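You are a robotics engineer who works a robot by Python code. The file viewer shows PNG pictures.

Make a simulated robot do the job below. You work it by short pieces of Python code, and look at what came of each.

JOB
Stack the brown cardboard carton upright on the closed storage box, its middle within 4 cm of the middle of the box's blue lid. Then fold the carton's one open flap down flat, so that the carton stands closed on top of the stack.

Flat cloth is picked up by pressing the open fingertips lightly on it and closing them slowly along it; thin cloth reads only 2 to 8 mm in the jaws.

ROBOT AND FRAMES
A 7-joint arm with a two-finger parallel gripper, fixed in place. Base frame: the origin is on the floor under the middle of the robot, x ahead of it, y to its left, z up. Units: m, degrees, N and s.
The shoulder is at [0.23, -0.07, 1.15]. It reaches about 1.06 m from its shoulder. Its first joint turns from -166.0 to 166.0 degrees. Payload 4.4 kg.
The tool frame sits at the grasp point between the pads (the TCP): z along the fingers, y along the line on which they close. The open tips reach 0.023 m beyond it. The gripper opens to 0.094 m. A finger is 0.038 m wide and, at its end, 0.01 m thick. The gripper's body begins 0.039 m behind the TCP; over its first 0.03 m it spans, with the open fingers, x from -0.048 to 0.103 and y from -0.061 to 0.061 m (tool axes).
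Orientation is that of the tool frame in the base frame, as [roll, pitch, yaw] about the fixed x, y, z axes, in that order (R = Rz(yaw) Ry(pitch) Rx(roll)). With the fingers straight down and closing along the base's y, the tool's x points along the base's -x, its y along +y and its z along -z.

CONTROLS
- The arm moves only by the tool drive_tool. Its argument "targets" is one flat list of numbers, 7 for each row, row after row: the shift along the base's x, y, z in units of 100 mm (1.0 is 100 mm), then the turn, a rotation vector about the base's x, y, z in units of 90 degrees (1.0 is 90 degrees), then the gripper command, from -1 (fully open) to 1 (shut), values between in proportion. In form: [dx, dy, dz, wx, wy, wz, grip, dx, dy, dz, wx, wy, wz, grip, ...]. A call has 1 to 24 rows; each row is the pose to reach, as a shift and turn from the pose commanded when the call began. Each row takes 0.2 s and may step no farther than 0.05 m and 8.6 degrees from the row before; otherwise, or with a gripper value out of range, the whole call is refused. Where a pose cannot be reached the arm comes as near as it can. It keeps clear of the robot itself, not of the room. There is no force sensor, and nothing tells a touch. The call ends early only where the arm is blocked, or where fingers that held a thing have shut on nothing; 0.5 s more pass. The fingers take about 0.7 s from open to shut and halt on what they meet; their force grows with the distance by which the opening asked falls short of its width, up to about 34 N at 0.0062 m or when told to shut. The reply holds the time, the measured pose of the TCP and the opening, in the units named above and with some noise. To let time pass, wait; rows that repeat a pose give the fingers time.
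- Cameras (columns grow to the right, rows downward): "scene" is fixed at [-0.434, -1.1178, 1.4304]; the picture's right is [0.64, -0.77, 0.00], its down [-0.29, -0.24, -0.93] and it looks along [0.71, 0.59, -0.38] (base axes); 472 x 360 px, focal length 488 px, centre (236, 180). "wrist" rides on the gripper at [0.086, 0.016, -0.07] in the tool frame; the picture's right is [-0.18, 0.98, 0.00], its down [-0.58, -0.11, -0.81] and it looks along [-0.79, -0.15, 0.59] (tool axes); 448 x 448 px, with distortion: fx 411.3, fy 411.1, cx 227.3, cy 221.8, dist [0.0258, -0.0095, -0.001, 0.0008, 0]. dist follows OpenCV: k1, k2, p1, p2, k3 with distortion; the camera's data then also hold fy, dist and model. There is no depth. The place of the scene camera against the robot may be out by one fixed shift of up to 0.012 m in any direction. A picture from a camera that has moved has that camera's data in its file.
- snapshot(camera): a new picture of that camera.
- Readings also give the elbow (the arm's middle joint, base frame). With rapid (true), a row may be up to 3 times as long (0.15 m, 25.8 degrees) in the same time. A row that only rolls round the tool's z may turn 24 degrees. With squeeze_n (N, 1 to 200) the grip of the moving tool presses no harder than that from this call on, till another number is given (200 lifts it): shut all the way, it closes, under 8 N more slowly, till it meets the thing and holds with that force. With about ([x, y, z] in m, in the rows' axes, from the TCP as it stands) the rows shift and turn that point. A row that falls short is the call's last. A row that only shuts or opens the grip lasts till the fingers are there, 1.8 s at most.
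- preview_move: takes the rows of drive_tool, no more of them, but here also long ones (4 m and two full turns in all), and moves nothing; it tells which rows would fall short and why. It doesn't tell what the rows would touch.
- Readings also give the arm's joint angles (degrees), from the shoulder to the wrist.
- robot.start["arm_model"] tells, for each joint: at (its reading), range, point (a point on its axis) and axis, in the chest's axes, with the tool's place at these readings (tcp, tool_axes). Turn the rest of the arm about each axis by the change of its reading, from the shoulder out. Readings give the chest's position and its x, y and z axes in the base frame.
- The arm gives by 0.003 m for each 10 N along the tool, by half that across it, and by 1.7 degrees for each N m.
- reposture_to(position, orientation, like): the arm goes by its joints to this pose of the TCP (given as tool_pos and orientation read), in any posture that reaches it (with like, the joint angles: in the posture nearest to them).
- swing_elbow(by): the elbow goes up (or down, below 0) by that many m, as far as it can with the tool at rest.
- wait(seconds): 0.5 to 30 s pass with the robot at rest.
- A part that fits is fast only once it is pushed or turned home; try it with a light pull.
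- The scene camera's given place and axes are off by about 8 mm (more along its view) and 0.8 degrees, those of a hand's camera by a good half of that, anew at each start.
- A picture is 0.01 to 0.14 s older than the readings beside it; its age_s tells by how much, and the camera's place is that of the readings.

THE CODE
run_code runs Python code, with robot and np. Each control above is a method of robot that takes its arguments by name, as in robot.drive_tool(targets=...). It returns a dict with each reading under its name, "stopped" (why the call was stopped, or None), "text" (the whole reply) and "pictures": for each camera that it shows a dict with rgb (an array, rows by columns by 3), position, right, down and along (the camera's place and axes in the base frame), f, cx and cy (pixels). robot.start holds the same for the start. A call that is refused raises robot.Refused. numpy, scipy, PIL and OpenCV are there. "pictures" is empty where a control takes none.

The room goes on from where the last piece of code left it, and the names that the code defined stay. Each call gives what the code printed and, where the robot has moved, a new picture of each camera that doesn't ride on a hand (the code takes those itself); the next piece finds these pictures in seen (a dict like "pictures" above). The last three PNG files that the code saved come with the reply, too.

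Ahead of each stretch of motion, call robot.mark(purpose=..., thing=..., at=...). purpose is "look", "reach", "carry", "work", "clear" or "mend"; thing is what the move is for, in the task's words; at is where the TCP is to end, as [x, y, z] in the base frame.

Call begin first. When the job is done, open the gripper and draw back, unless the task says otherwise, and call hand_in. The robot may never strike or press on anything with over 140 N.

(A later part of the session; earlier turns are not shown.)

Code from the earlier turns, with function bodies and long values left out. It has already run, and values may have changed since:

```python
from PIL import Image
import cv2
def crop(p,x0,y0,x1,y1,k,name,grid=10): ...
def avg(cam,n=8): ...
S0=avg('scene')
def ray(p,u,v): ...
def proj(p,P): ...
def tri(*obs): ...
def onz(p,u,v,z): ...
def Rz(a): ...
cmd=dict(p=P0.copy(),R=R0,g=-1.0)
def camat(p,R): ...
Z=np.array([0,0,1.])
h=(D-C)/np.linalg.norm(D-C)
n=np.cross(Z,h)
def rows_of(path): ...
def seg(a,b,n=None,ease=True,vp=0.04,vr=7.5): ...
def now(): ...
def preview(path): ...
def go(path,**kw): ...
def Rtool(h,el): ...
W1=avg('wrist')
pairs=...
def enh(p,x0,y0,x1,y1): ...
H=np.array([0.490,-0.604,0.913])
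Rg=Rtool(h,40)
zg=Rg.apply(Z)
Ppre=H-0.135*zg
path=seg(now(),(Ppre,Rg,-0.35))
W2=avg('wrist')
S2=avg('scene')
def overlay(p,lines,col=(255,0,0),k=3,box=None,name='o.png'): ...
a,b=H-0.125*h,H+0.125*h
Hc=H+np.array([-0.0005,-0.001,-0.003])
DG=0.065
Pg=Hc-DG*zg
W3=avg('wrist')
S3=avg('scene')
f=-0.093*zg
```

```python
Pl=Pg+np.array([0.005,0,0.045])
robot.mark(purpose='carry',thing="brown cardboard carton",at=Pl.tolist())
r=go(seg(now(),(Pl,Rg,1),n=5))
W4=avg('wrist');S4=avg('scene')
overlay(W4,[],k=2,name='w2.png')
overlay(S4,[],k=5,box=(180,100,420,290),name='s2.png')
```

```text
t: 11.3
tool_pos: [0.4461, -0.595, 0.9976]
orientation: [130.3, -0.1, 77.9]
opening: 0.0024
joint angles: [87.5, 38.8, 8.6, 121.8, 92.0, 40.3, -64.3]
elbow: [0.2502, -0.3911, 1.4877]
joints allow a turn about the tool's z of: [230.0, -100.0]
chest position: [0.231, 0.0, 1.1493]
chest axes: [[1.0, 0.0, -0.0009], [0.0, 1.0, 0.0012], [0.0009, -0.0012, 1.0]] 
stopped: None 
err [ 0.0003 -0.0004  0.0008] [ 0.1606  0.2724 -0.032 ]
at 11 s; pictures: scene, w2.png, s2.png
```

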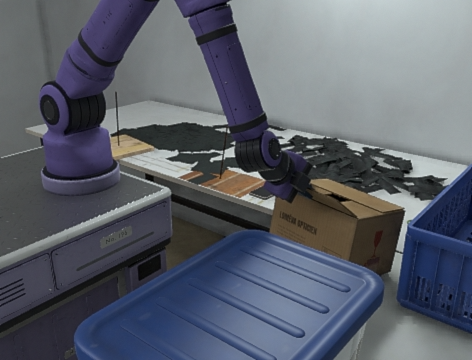

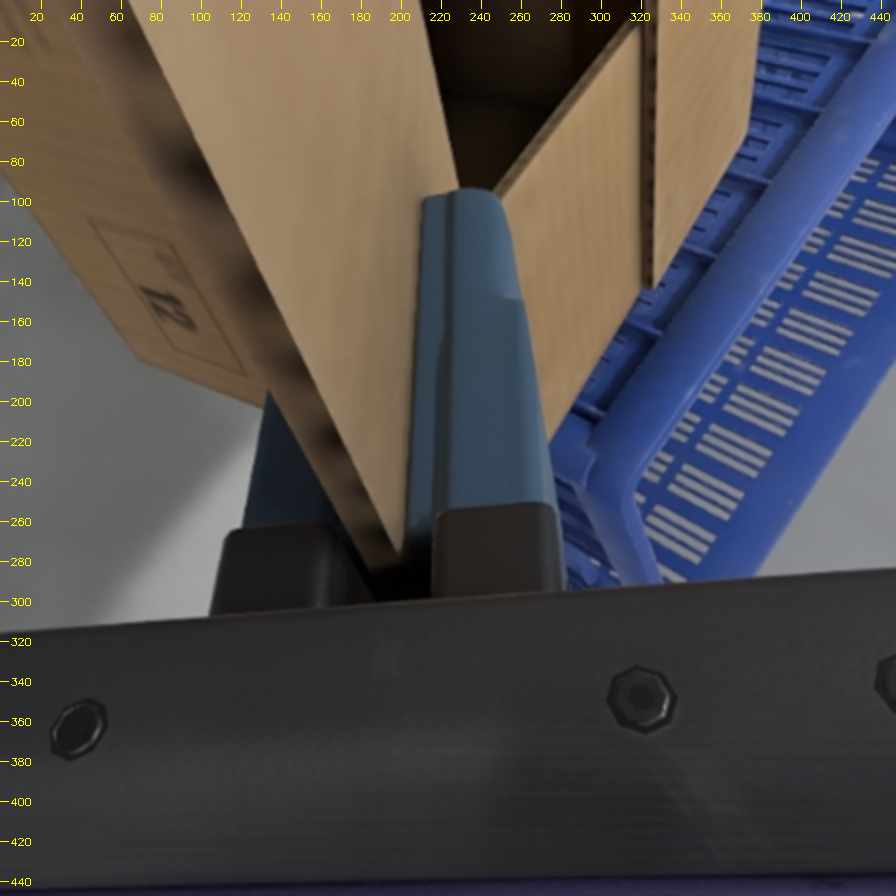

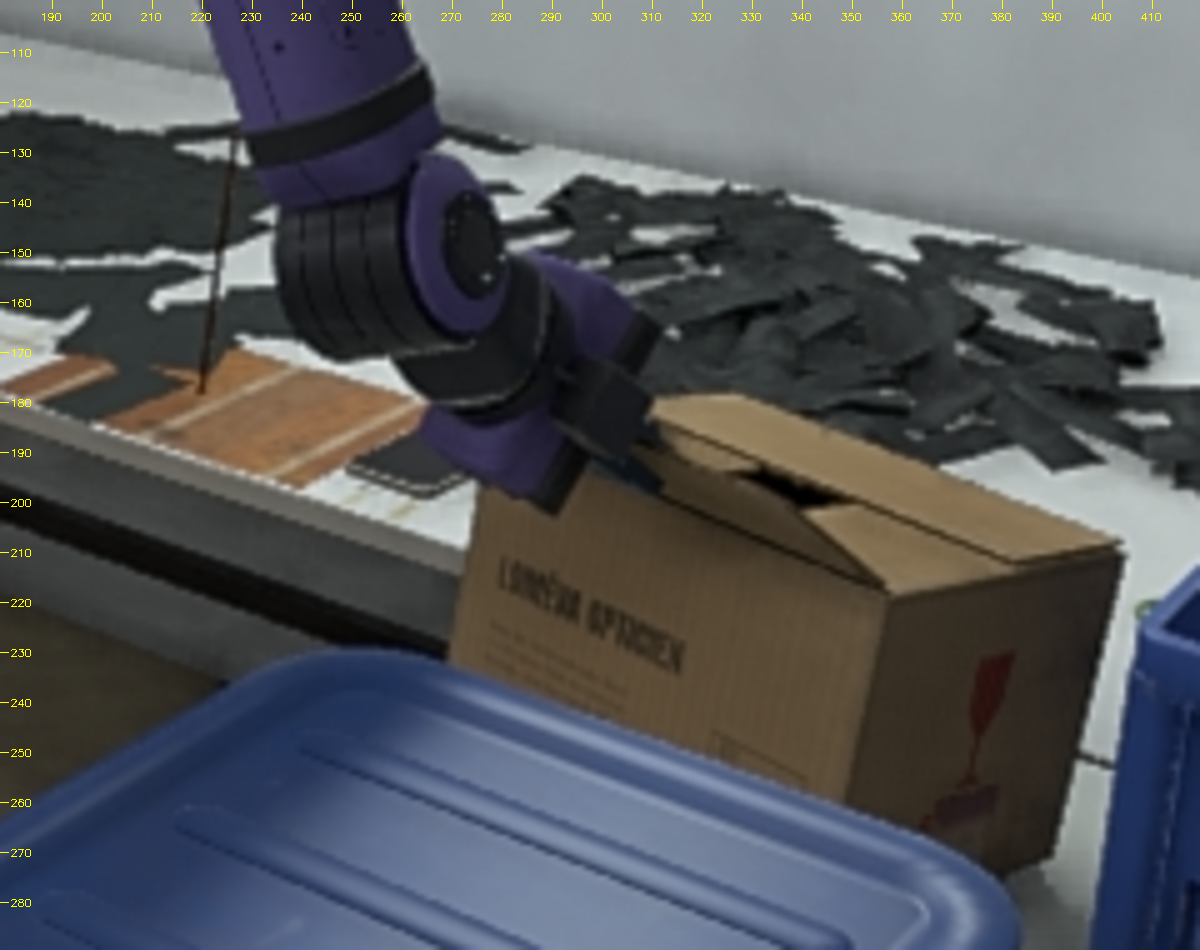

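```python
from scipy.optimize import least_squares
def cpt(Hh,hd,tilt,a_,w_,d_):
    # a_ along hinge, w_ across top away from hinge, d_ down
    nn=np.cross(Z,hd);t=np.radians(tilt)
    u=-nn*np.cos(t)-Z*np.sin(t); v=nn*np.sin(t)-Z*np.cos(t)
    return Hh+a_*hd+w_*u+d_*v
L,Wd,Ht=0.252,0.189,0.160
def boxlines(Hh,hd,tilt):
    P=lambda i,j,k: cpt(Hh,hd,tilt,(i-0.5)*L,j*Wd,k*Ht)
    ls=[]
    for i in (0,1):
        for j in (0,1): ls+=[(P(0,i,j),P(1,i,j)),(P(i,0,j),P(i,1,j)),(P(i,j,0),P(i,j,1))]
    return ls
def fit(p,obs,H0,yaw0,t0):
    def res(x):
        hd=np.array([np.cos(np.radians(x[3])),np.sin(np.radians(x[3])),0])
        return np.r_[np.concatenate([proj(p,cpt(x[:3],hd,x[4],(i-0.5)*L,j*Wd,k*Ht))[0]-uv for (i,j,k),uv in obs]),(x[:3]-H0)/0.008,(x[3]-yaw0)/1]
    s=least_squares(res,np.r_[H0,yaw0,t0]);print(s.x,s.fun.round(1));return s.x
fit(S0,[((0,0,0),(356.3,237.5)),((0,1,0),(405,214)),((0,1,1),(397.5,271.5)),((1,0,0),(277.5,200))],H,77.9,0)
x=fit(S4,[((0,0,0),(357.5,218.8)),((0,1,0),(404.5,210)),((0,1,1),(390,270.5))],H+Pl-Pg,77.9,0)
for p,uv in ((W3,(350,150)),(W4,(327.5,143))):
    o,d=ray(p,*uv); X=o+d*((H-0.126*h-o)@h)/(d@h); Hh=H if p is W3 else H+Pl-Pg; print((X-Hh)@n,(X-Hh)[2],np.degrees(np.arctan2(-(X-Hh)[2],-(X-Hh)@n)))
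overlay(S4,boxlines(x[:3],h,x[4]),k=5,box=(180,100,420,290),name='s2.png')
```

```text
[ 0.4871 -0.5978  0.9094 78.2033  0.647 ] [-0.2 -0.1  0.9  0.3 -0.3 -0.3 -0.2  0.  -0.4  0.8 -0.5  0.3]
[ 0.4894 -0.5954  0.9536 78.1678 10.9128] [-0.  -0.2  0.6  0.2 -0.2 -0.2 -0.7  1.1 -0.6  0.3]
-0.09223766279671593 0.0024067473787716676 -1.494673440948377
-0.09745852800819438 -0.01875707348575051 10.894058505231184
at 11 s; pictures: s2.png
```

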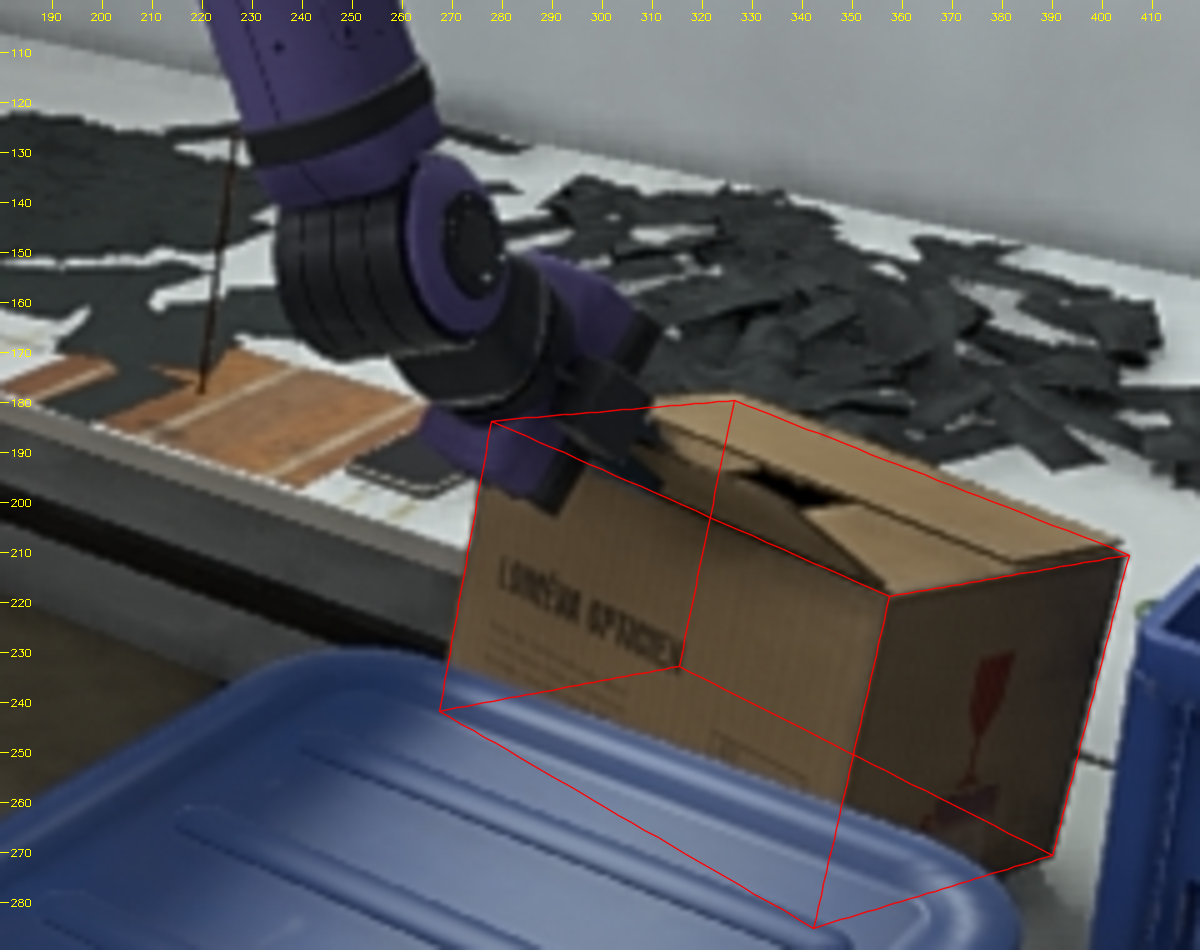

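```python
cb=onz(S0,400,302,0.75);print('crate corner',cb,[ (z,onz(S0,408,224,z)[:2]) for z in (0.9,0.93,0.96)])
def hd_(y): return np.array([np.cos(np.radians(y)),np.sin(np.radians(y)),0])
def held(Hh,yaw,el,g=1,d=None):
    R=Rtool(hd_(yaw),el);return (np.array(Hh)-(DG if d is None else d)*R.apply(Z),R,g)
from scipy.interpolate import PchipInterpolator
yaw0=np.degrees(np.arctan2(h[1],h[0])); Hn=Hc+Pl-Pg
Hf=np.array([0.025,-0.657,1.158])
keys=np.array([[*Hn,yaw0,40],[0.485,-0.603,1.07,yaw0,32],[0.44,-0.60,1.185,yaw0-4,30],[0.33,-0.605,1.225,yaw0-22,30],[0.16,-0.63,1.228,22,30],[0.05,-0.652,1.212,4,30],[*(Hf+[0,0,0.025]),0,30]])
dd=np.diff(keys,axis=0);tt=np.r_[0,np.cumsum(np.maximum(np.linalg.norm(dd[:,:3],axis=1),abs(dd[:,3])*0.006))]
sp=PchipInterpolator(tt/tt[-1],keys)
w=np.ones(24);w[:3]=[.3,.6,.85];w[-4:]=[.85,.65,.45,.2];s=np.cumsum(w)/w.sum()
ks=sp(s);path=[held(k[:3],k[3],k[4]) for k in ks]
for k in ks:
    pts=np.array([l[0] for l in boxlines(k[:3],hd_(k[3]),k[4]-30)]+[l[1] for l in boxlines(k[:3],hd_(k[3]),k[4]-30)]);print(k.round(3),pts.min(0).round(3))
_=preview(path)
```

```text
crate corner [ 0.5207 -0.817   0.75  ] [(0.9, array([ 0.6144, -0.7784])), (0.93, array([ 0.5551, -0.7976])), (0.96, array([ 0.4958, -0.8168]))]
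[ 0.494 -0.605  0.965 77.932 39.039] [ 0.443 -0.767  0.778]
[ 0.494 -0.605  0.986 77.932 37.195] [ 0.448 -0.767  0.804]
[ 0.492 -0.604  1.015 77.932 34.874] [ 0.452 -0.767  0.84 ]
[ 0.488 -0.603  1.049 77.932 32.809] [ 0.454 -0.766  0.88 ]
[ 0.483 -0.603  1.082 77.881 31.682] [ 0.452 -0.766  0.917]
[ 0.474 -0.602  1.118 77.251 30.889] [ 0.444 -0.766  0.955]
[ 0.461 -0.601  1.153 76.039 30.302] [ 0.43  -0.769  0.992]
[ 0.445 -0.6    1.18  74.415 30.015] [ 0.411 -0.772  1.02 ]
[ 0.423 -0.6    1.197 71.667 30.   ] [ 0.383 -0.779  1.037]
[ 0.39  -0.602  1.212 66.405 30.   ] [ 0.339 -0.793  1.052]
[ 0.354 -0.604  1.222 60.118 30.   ] [ 0.291 -0.807  1.062]
[ 0.321 -0.606  1.225 54.341 30.   ] [ 0.248 -0.818  1.065]
[ 0.292 -0.608  1.226 48.769 30.   ] [ 0.209 -0.828  1.066]
[ 0.265 -0.612  1.227 43.066 30.   ] [ 0.172 -0.836  1.067]
[ 0.237 -0.616  1.227 37.298 30.   ] [ 0.137 -0.843  1.067]
[ 0.209 -0.621  1.228 31.535 30.   ] [ 0.102 -0.848  1.068]
[ 0.181 -0.626  1.228 25.841 30.   ] [ 0.067 -0.851  1.068]
[ 0.15  -0.632  1.228 20.248 30.   ] [ 0.032 -0.853  1.068]
[ 0.115 -0.638  1.225 14.445 30.   ] [-0.007 -0.853  1.065]
[ 0.08  -0.646  1.22   8.841 30.   ] [-0.044 -0.852  1.06 ]
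[ 0.054 -0.651  1.213  4.705 30.   ] [-0.071 -0.85   1.053]
[ 0.038 -0.654  1.203  2.141 30.   ] [-0.087 -0.848  1.043]
[ 0.029 -0.656  1.189  0.623 30.   ] [-0.097 -0.847  1.029]
[ 0.025 -0.657  1.183 -0.    30.   ] [-0.101 -0.846  1.023]
every row is in reach
at 11 s; pictures: scene
```

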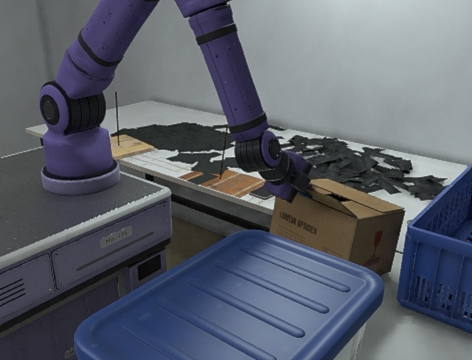

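```python
robot.mark(purpose='carry',thing="brown cardboard carton",at=path[-1][0].tolist())
r=go(path)
W5=avg('wrist');S5=avg('scene')
overlay(W5,[],k=2,name='w2.png')
overlay(S5,boxlines(Hf+[0,0,0.025],hd_(0),0),k=3,name='s2.png')
```

```text
t: 16.9
tool_pos: [0.0229, -0.6009, 1.2176]
orientation: [120.2, 0.2, 0.0]
opening: 0.0024
joint angles: [109.8, 11.6, -9.8, 128.8, 120.9, 31.1, -49.1]
elbow: [0.1789, -0.193, 1.6002]
joints allow a turn about the tool's z of: [230.0, -130.0]
chest position: [0.2306, 0.0004, 1.1494]
chest axes: [[1.0, 0.0, -0.0006], [0.0, 1.0, 0.0009], [0.0006, -0.0009, 1.0]] 
stopped: None 
err [-0.0021 -0.0002  0.0021] [ 0.2     0.2    -0.0003]
at 17 s; pictures: scene, w2.png, s2.png
```

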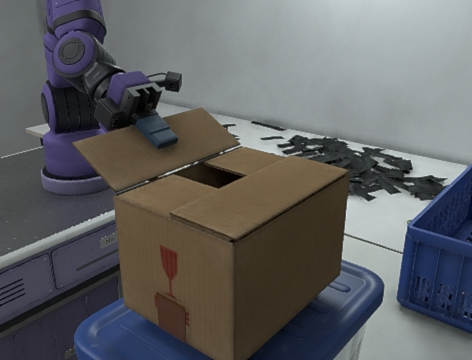

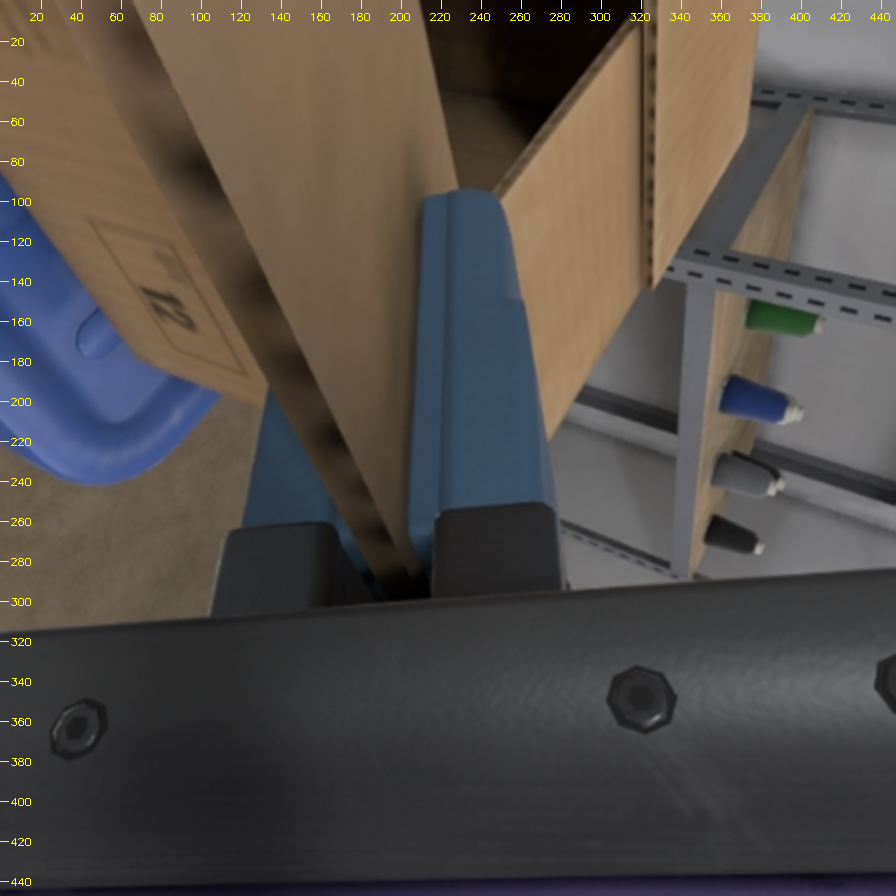

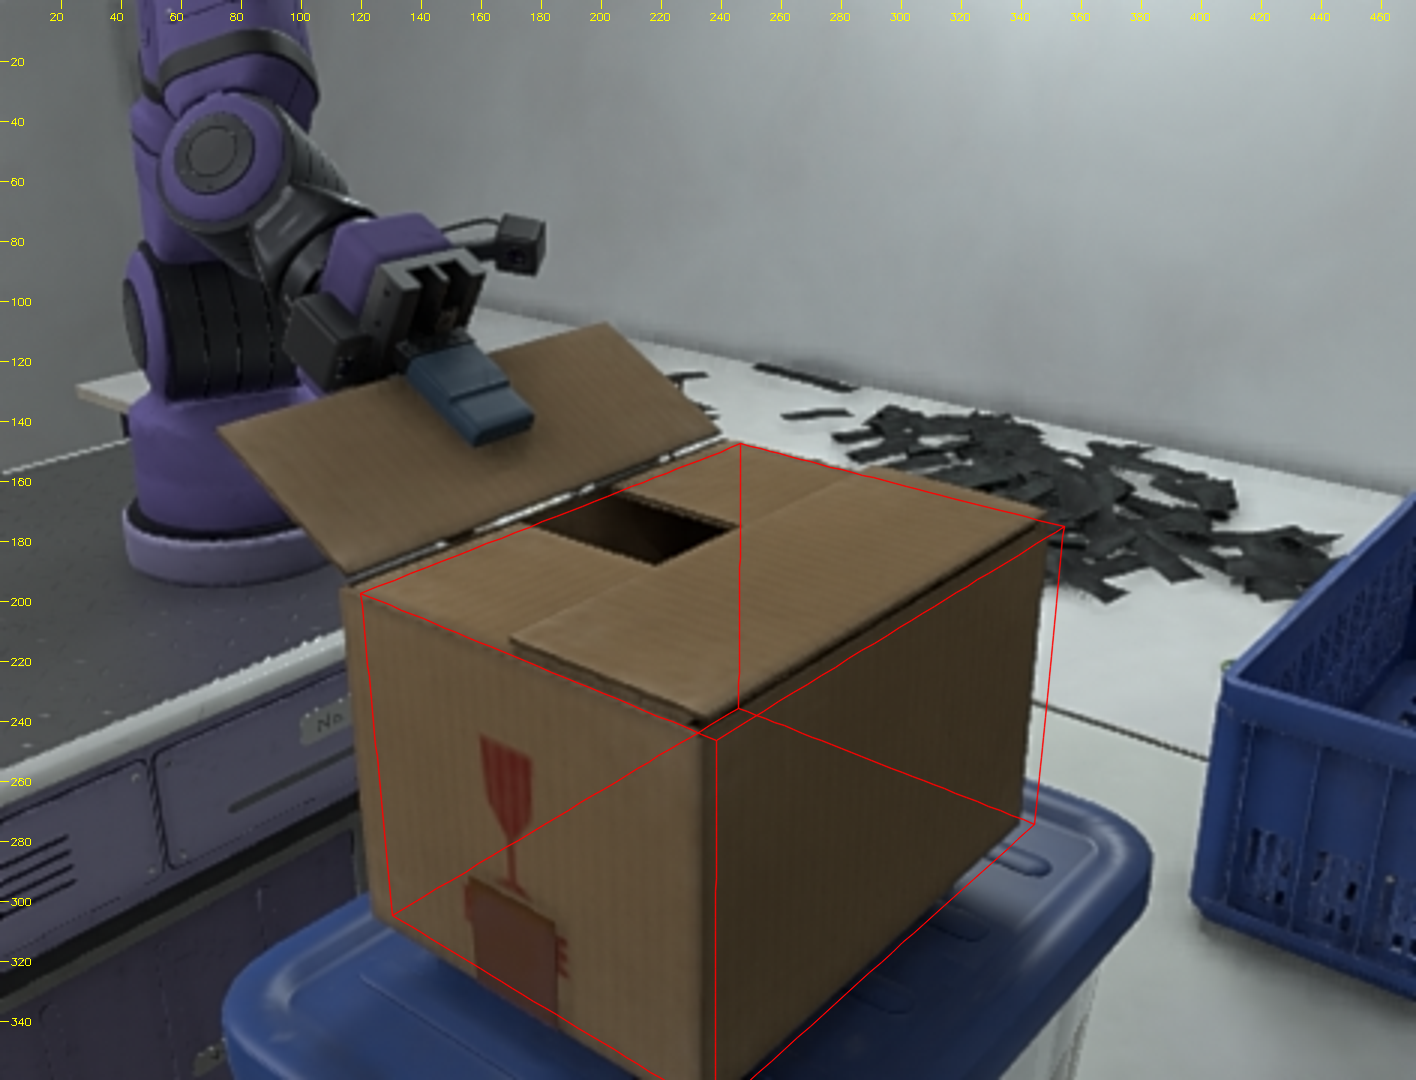

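```python
obs5=[((0,0,0),(113,195.5)),((0,1,0),(233,241.5)),((1,1,0),(349.5,172.5)),((1,1,1),(339.5,274)),((0,0,1),(123.5,304)),((1,0,0),(241,146))]
x5=fit(S5,obs5,Hf+[0,0,0.027],0,0)
print('centre',cpt(x5[:3],hd_(x5[3]),x5[4],0,Wd/2,Ht))
print('rib5 end',tri((S0,120,323),(W5,38,171)))
print('carton corner',tri((S5,123.5,304),(W5,68,178)))
print('seam corner',tri((S5,169.5,212.5),(W5,327.5,143)))
print('W2/W3 bottom corner',tri((W2,114,100),(W3,95,153)), onz(W2,114,100,0.75),onz(W3,95,153,0.75))
for z in (0.99,0.994,0.998):
    e=[onz(S0,*q,z) for q in [(240,246.5),(349,290),(187.5,280),(303.5,335),(120,323)]]
    print(z,[q[:2] for q in e],(e[2]+e[3])/2,(e[1]+e[4])/2)
crop(S5,60,95,260,215,6,'c.png')
```

```text
[ 0.0174 -0.6534  1.1872  0.4451 -0.1983] [-0.1 -0.1 -0.9  1.9 -0.3 -0.3  0.6 -1.8  1.   0.   0.1 -0.6 -1.   0.5
  0.3  0.4]
centre [ 0.0181 -0.7484  1.0275]
rib5 end (array([-0.1049, -0.644 ,  0.9868]), [0.0059, 0.0059])
carton corner (array([-0.1015, -0.6486,  1.0194]), [0.0037, 0.0037])
seam corner (array([-0.0972, -0.7455,  1.1878]), [0.0022, 0.0022])
W2/W3 bottom corner (array([ 0.4587, -0.7195,  0.7544]), [0.0013, 0.0013]) [ 0.4608 -0.7245  0.75  ] [ 0.4588 -0.7216  0.75  ]
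0.99 [array([ 0.1598, -0.6375]), array([ 0.1634, -0.8506]), array([ 0.0247, -0.6397]), array([ 0.031 , -0.8519]), array([-0.11  , -0.6418])] [ 0.0279 -0.7458  0.99  ] [ 0.0267 -0.7462  0.99  ]
0.994 [array([ 0.1544, -0.6419]), array([ 0.158, -0.853]), array([ 0.0205, -0.644 ]), array([ 0.0268, -0.8543]), array([-0.113 , -0.6461])] [ 0.0237 -0.7492  0.994 ] [ 0.0225 -0.7495  0.994 ]
0.998 [array([ 0.149 , -0.6463]), array([ 0.1526, -0.8554]), array([ 0.0164, -0.6484]), array([ 0.0226, -0.8567]), array([-0.1159, -0.6504])] [ 0.0195 -0.7526  0.998 ] [ 0.0183 -0.7529  0.998 ]
at 17 s; pictures: c.png
```

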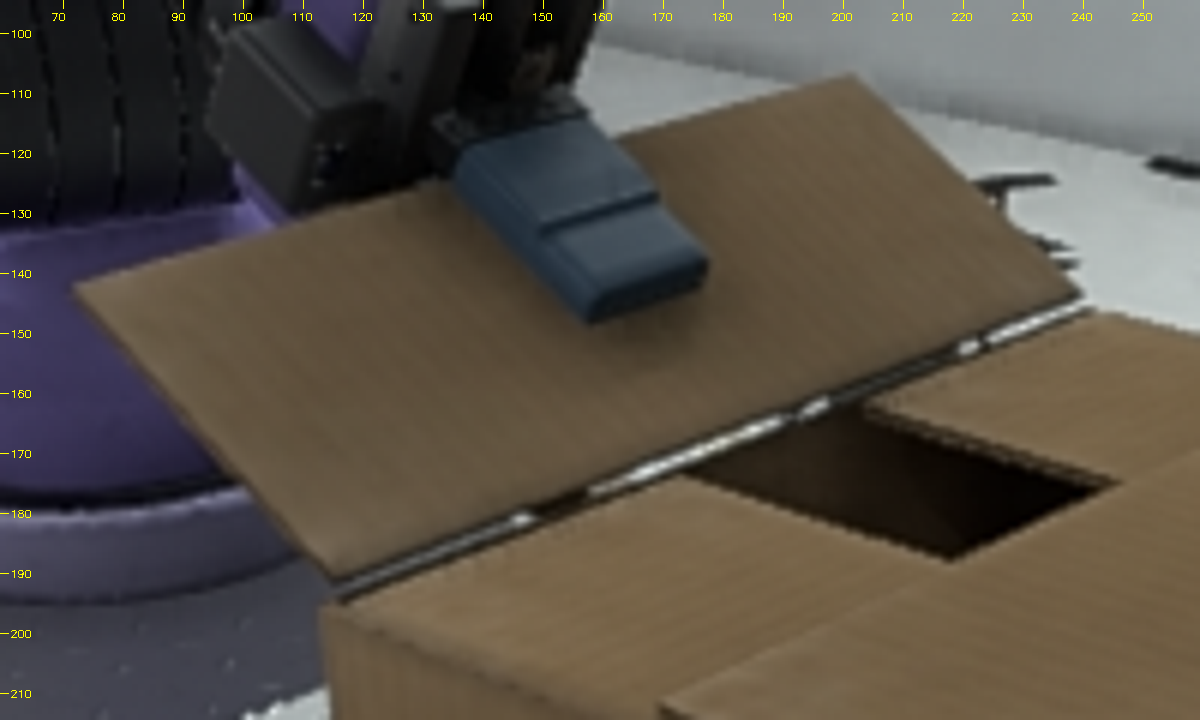

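```python
Hh0=Hf+[0,0,0.025]
Hs=Hh0+[0.004,0,-0.028]
path=[held(Hh0+(Hs-Hh0)*t,0,e) for t,e in [(0.2,30),(0.5,30),(0.75,30),(0.92,31),(1,35),(1,40)]]
robot.mark(purpose='carry',thing="brown cardboard carton",at=path[-1][0].tolist())
r=go(path)
W6=avg('wrist');S6=avg('scene')
Image.fromarray(np.hstack([W3['rgb'],W6['rgb']])).resize((1792,896),Image.BICUBIC).save('w2.png')
overlay(S6,boxlines(x5[:3]+Hs-Hh0,hd_(x5[3]),0),k=3,name='s2.png')
```

```text
t: 18.5
tool_pos: [0.0278, -0.6064, 1.1994]
orientation: [129.9, -0.1, 0.1]
opening: 0.0024
joint angles: [110.1, 12.7, -7.6, 125.9, 103.6, 22.8, -31.9]
elbow: [0.1755, -0.203, 1.5993]
joints allow a turn about the tool's z of: [240.0, -140.0]
chest position: [0.2306, 0.0004, 1.1494]
chest axes: [[1.0, 0.0, -0.0006], [0.0, 1.0, 0.0009], [0.0006, -0.0009, 1.0]] 
stopped: None 
err [-0.0012  0.0008  0.0026] [-0.0999 -0.1001  0.0999]
at 18 s; pictures: scene, w2.png, s2.png
```

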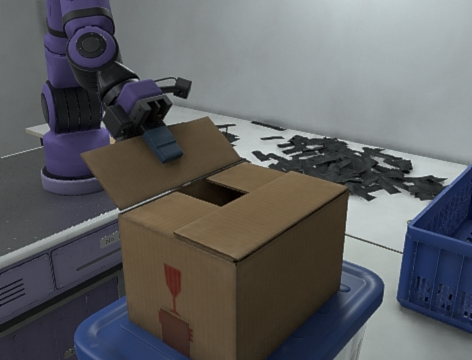

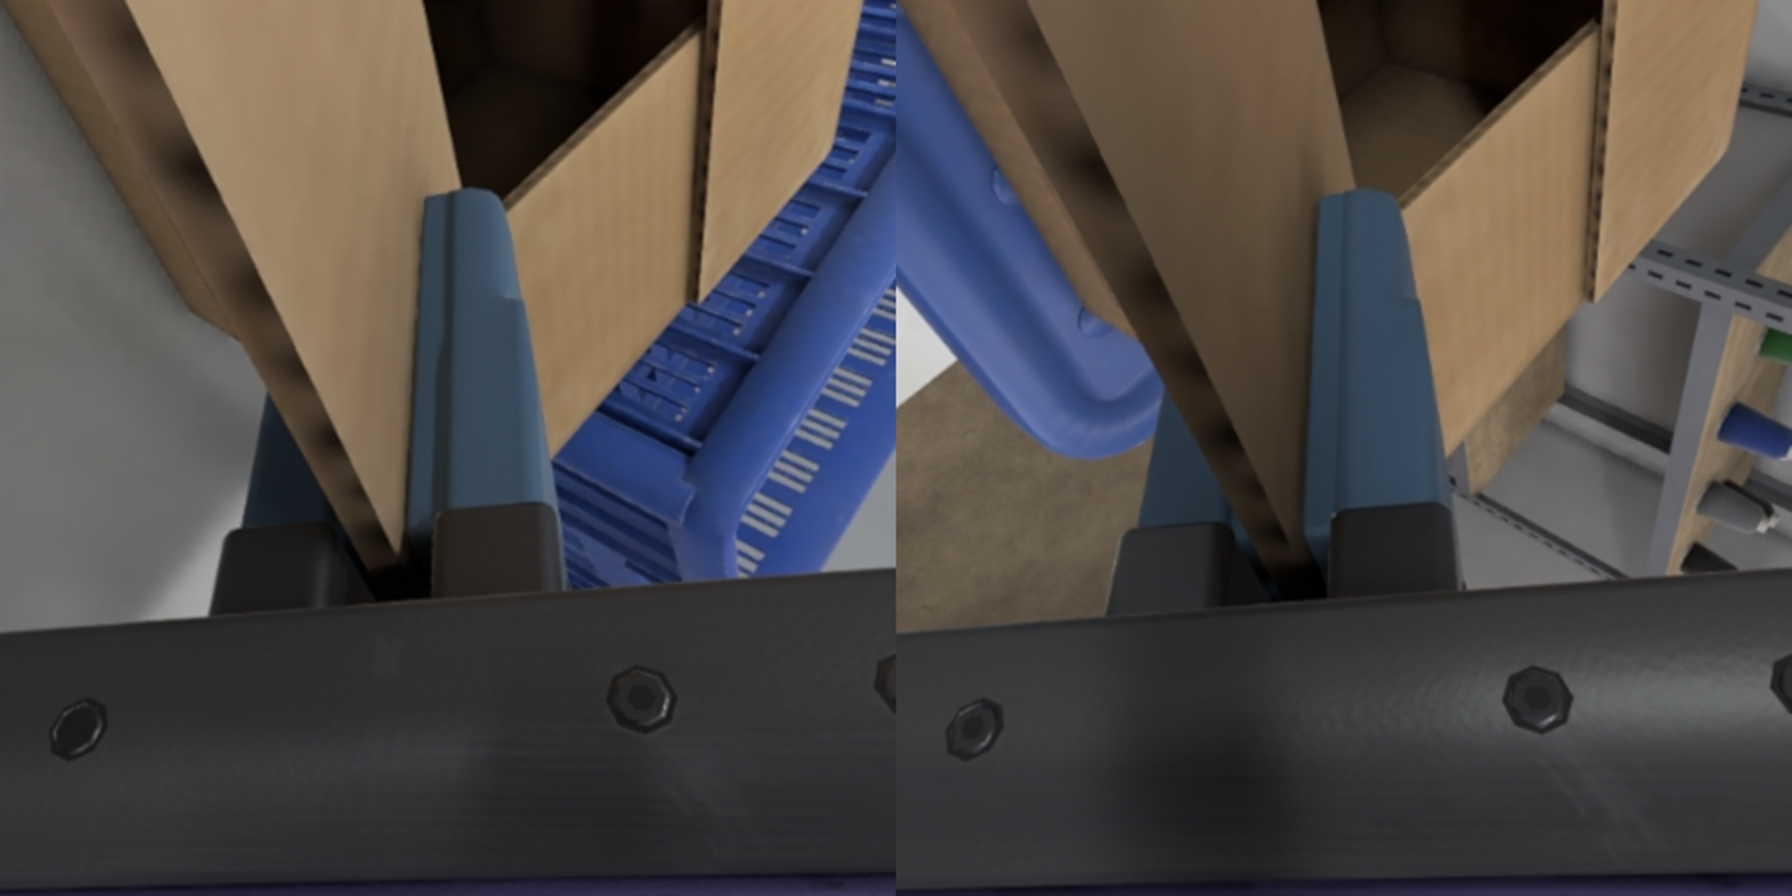

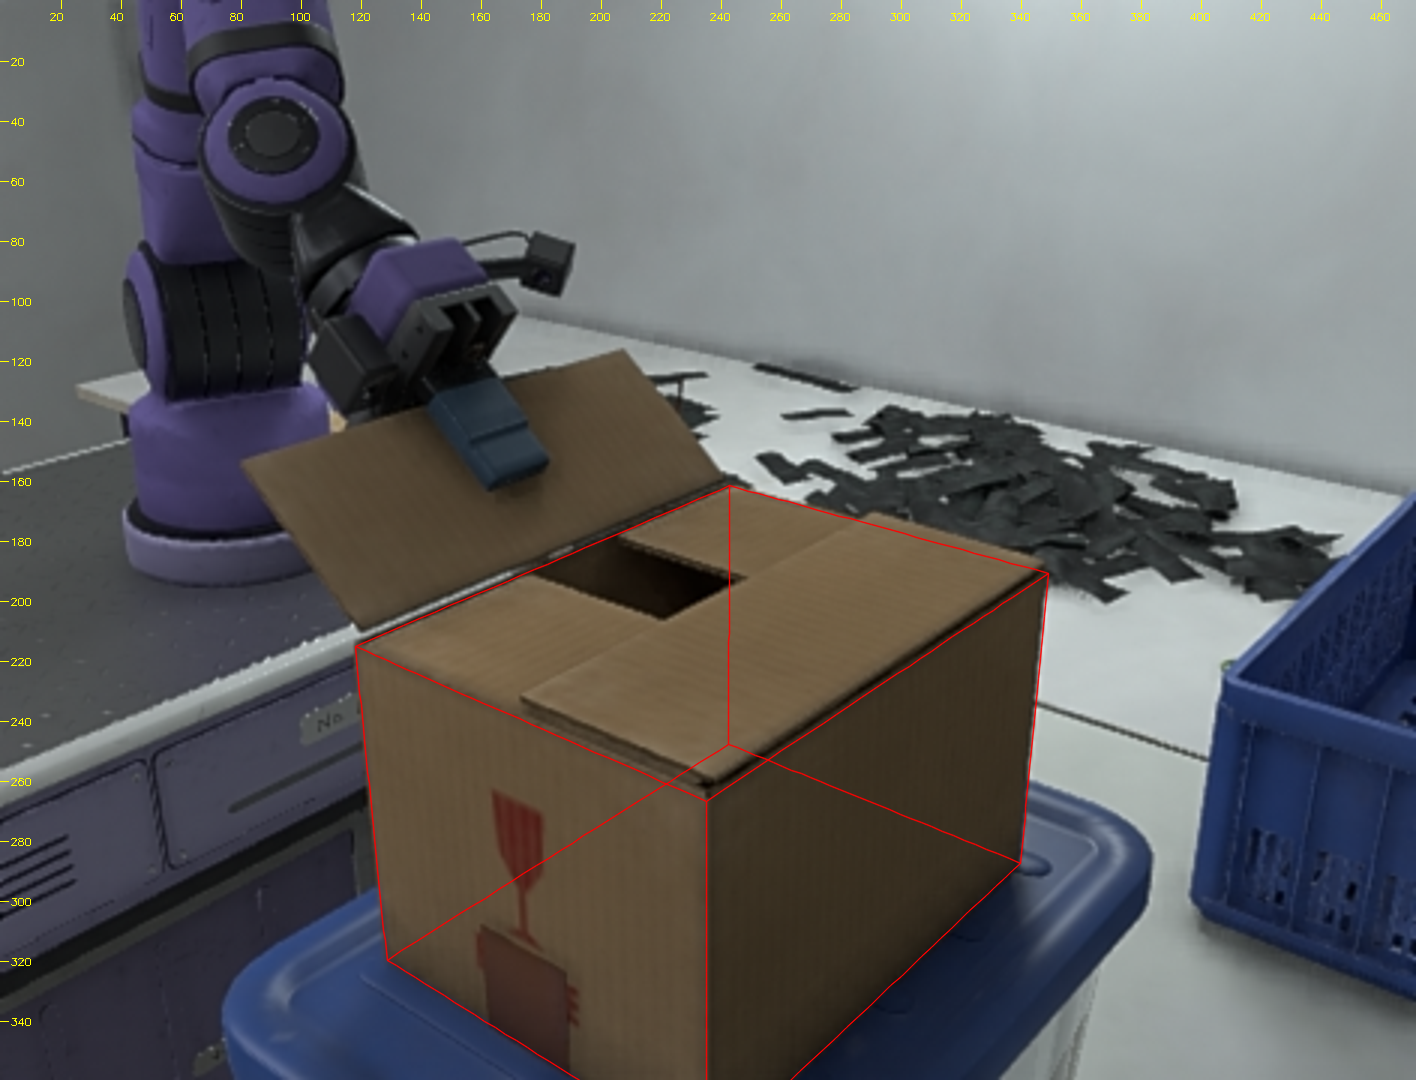

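```python
# crease position in the tool frame, from the scene picture (relative to the fingertip)
R5=Rtool(hd_(0),30); T5=np.array([0.0229,-0.6009,1.2176])
def onflap(u,v):
    o,d=ray(S5,u,v); y=R5.apply([0,1,0]); X=o+d*((T5+0.005*y-o)@y)/(d@y); return R5.inv().apply(X-T5)
for q in [(72.5,142),(202,107),(240,143),(115,191),(158,148),(177,141.5)]: print(q,onflap(*q))
els=[44,51,59,67,75,83,91,98,103,106]
path=[held(Hs+[0,0,0.001*min(1,(e-40)/30)],0,e) for e in els]
pv=preview(path)
if 'every row is in reach' in pv['text']:
    robot.mark(purpose='work',thing="carton's open flap",at=path[-1][0].tolist())
    r=go(path)
    W7=avg('wrist');S7=avg('scene')
    overlay(W7,[],k=2,name='w2.png')
    overlay(S7,boxlines(x5[:3]+Hs-Hh0,hd_(x5[3]),0),k=3,name='s2.png')
```

```text
(72.5, 142) [-0.1283  0.005  -0.0332]
(202, 107) [ 0.1144  0.005  -0.0334]
(240, 143) [0.1157 0.005  0.0584]
(115, 191) [-0.1284  0.005   0.0596]
(158, 148) [-0.024   0.005   0.0179]
(177, 141.5) [0.0134 0.005  0.0174]
every row is in reach
t: 20.9
tool_pos: [0.0305, -0.6746, 1.2218]
orientation: [-164.0, 0.1, -0.1]
opening: 0.0024
joint angles: [86.4, 36.1, -33.0, 81.1, 11.7, 82.5, 60.5]
elbow: [0.2295, -0.3737, 1.5057]
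joints allow a turn about the tool's z of: [150.0, -290.0]
chest position: [0.2307, -0.0001, 1.1494]
chest axes: [[1.0, 0.0, -0.0007], [0.0, 1.0, 0.0013], [0.0007, -0.0013, 1.0]] 
stopped: None 
err [0.0015 0.0003 0.0033] [ 0.0001  0.1    -0.1   ]
at 21 s; pictures: scene, w2.png, s2.png
```

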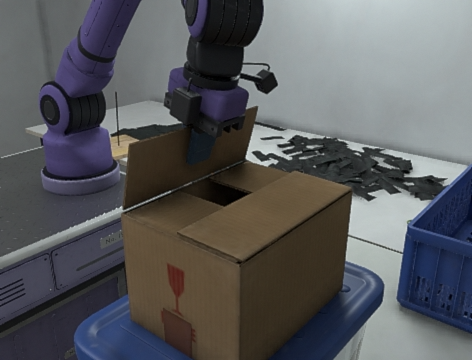

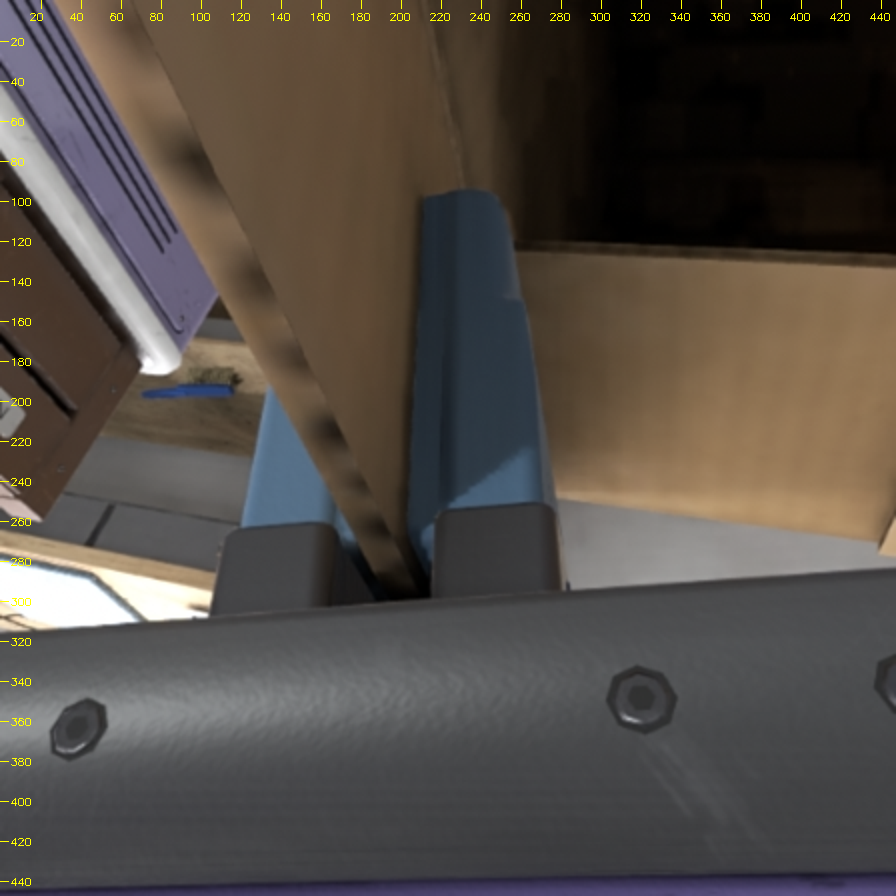

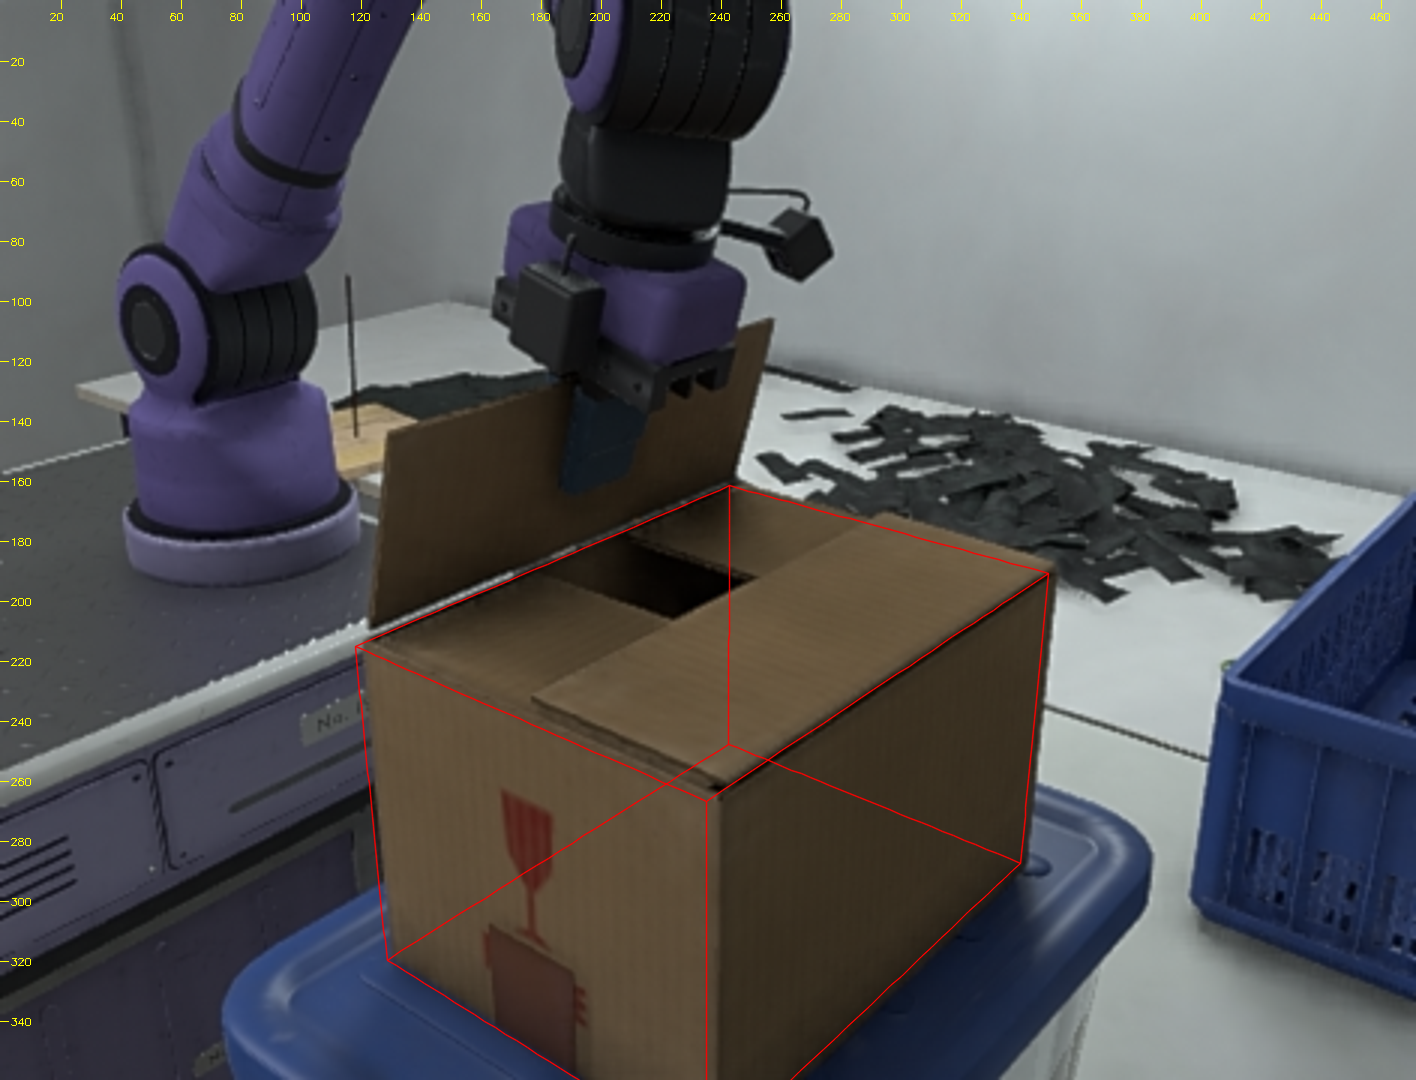

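```python
Hk=Hs+[0,0,0.001]; Y=np.array([0,1.,0]); wo=0.04; go_=1-2*wo/0.094
def push(phi,r_,t_,el):
    ph=np.radians(phi);u=Y*np.cos(ph)+Z*np.sin(ph);m=Y*np.sin(ph)-Z*np.cos(ph)
    R=Rtool(hd_(0),el);E=Hk+r_*u+t_*m
    return (E-R.apply([0,-wo/2,0.023]),R,go_)
path=[(cmd['p'].copy(),cmd['R'],go_)]+[push(*k) for k in [(106,.052,.014,105),(108,.064,.006,103),(116,.068,.002,100),(128,.068,.002,96),(140,.068,.002,93),(152,.068,.002,90),(163,.068,.002,88),(171,.068,.002,87),(176,.068,.002,87),(178,.068,.002,87)]]
for p in path: print(p[0])
robot.mark(purpose='work',thing="carton's open flap",at=path[-1][0].tolist())
r=go(path)
W8=avg('wrist');S8=avg('scene')
overlay(W8,[],k=2,name='w2.png')
overlay(S8,[],k=5,box=(100,110,370,300),name='s2.png')
```

```text
[ 0.029  -0.6749  1.2185]
[ 0.029  -0.6831  1.2269]
[ 0.029  -0.6957  1.2366]
[ 0.029  -0.7087  1.2372]
[ 0.029  -0.7196  1.2316]
[ 0.029  -0.729   1.2232]
[ 0.029  -0.7361  1.2127]
[ 0.029  -0.7406  1.2015]
[ 0.029  -0.7426  1.1926]
[ 0.029  -0.7435  1.1868]
[ 0.029  -0.7437  1.1844]
t: 23.9
tool_pos: [0.0297, -0.743, 1.1863]
orientation: [177.1, 0.2, -0.1]
opening: 0.0406
joint angles: [88.1, 38.1, -30.2, 80.9, 21.3, 63.7, 58.6]
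elbow: [0.2203, -0.3887, 1.494]
joints allow a turn about the tool's z of: [130.0, -280.0]
chest position: [0.2306, -0.0001, 1.1494]
chest axes: [[1.0, 0.0, -0.0006], [0.0, 1.0, 0.0013], [0.0006, -0.0013, 1.0]] 
stopped: None 
err [0.0007 0.0007 0.0019] [ 0.1002  0.1999 -0.1002]
at 24 s; pictures: scene, w2.png, s2.png
```

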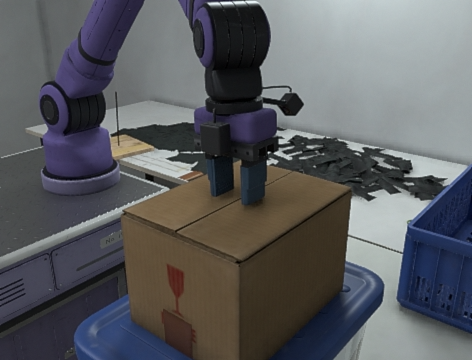

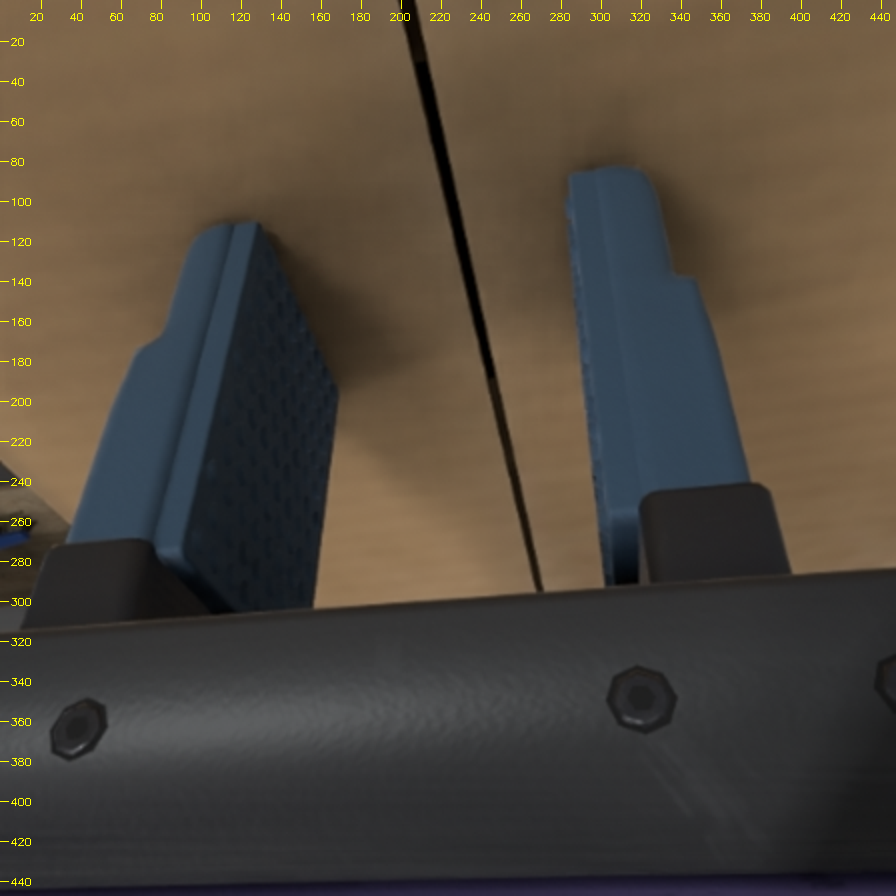

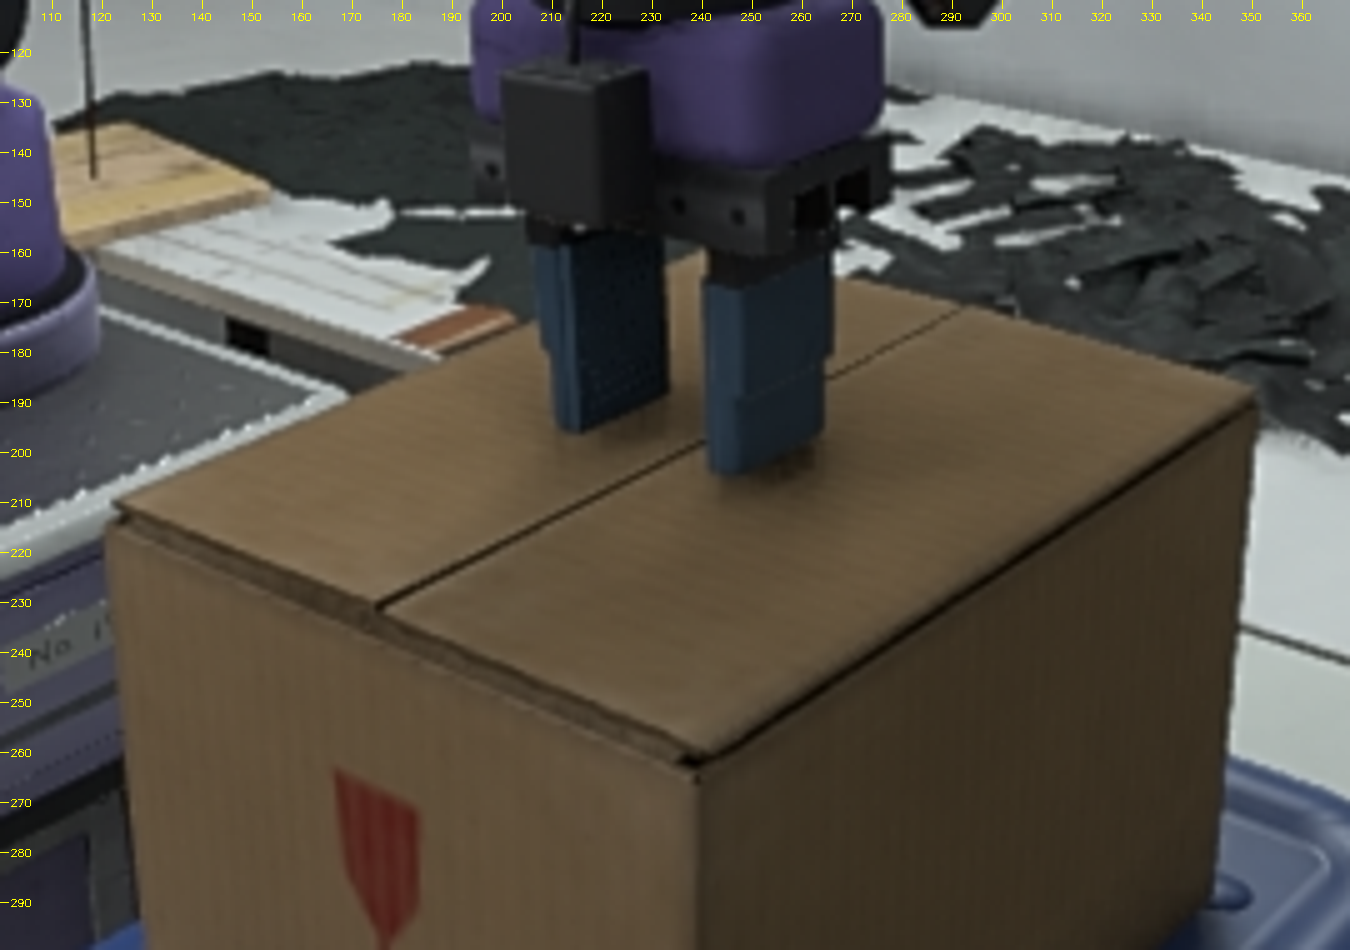

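```python
Pp=cmd['p']+[0,0,-0.002]
robot.mark(purpose='work',thing="carton's open flap",at=Pp.tolist())
r=go([(Pp,cmd['R'],go_)])
S9=avg('scene',4)
Pc=Pp+[0,0.03,0.12]
robot.mark(purpose='clear',thing="brown cardboard carton",at=Pc.tolist())
path=[(Pp+[0,0,0.012],cmd['R'],go_)]; path+=seg(path[0],(Pc,cmd['R'],-1),n=4)
r=go(path)
W10=avg('wrist');S10=avg('scene')
overlay(W10,[],k=2,name='w2.png')
overlay(S10,[],k=3,name='s2.png')
Image.fromarray(np.vstack([p['rgb'][200:270,110:260] for p in (S9,S10)])).resize((1050,980),Image.BICUBIC).save('c.png')
```

```text
t: 24.2
tool_pos: [0.0297, -0.743, 1.1861]
orientation: [177.1, 0.2, -0.1]
opening: 0.0405
joint angles: [88.1, 38.2, -30.2, 80.8, 21.3, 63.7, 58.6]
elbow: [0.2209, -0.3895, 1.4927]
joints allow a turn about the tool's z of: [130.0, -280.0]
chest position: [0.2306, 0.0, 1.1494]
chest axes: [[1.0, 0.0, -0.0006], [0.0, 1.0, 0.0012], [0.0006, -0.0012, 1.0]] 
stopped: None 
err [0.0007 0.0007 0.0037] [ 0.1002  0.1999 -0.1002]
t: 25.7
tool_pos: [0.0276, -0.7142, 1.3078]
orientation: [176.9, 0.1, -0.1]
opening: 0.0936
joint angles: [87.7, 30.4, -31.6, 76.2, 17.2, 75.0, 60.6]
elbow: [0.2224, -0.3361, 1.535]
joints allow a turn about the tool's z of: [130.0, -250.0]
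chest position: [0.2306, -0.0001, 1.1494]
chest axes: [[1.0, 0.0, -0.0006], [0.0, 1.0, 0.0013], [0.0006, -0.0013, 1.0]] 
stopped: None 
err [-0.0014 -0.0005  0.0054] [-0.0999  0.1001 -0.0999]
at 26 s; pictures: scene, w2.png, s2.png, c.png
```

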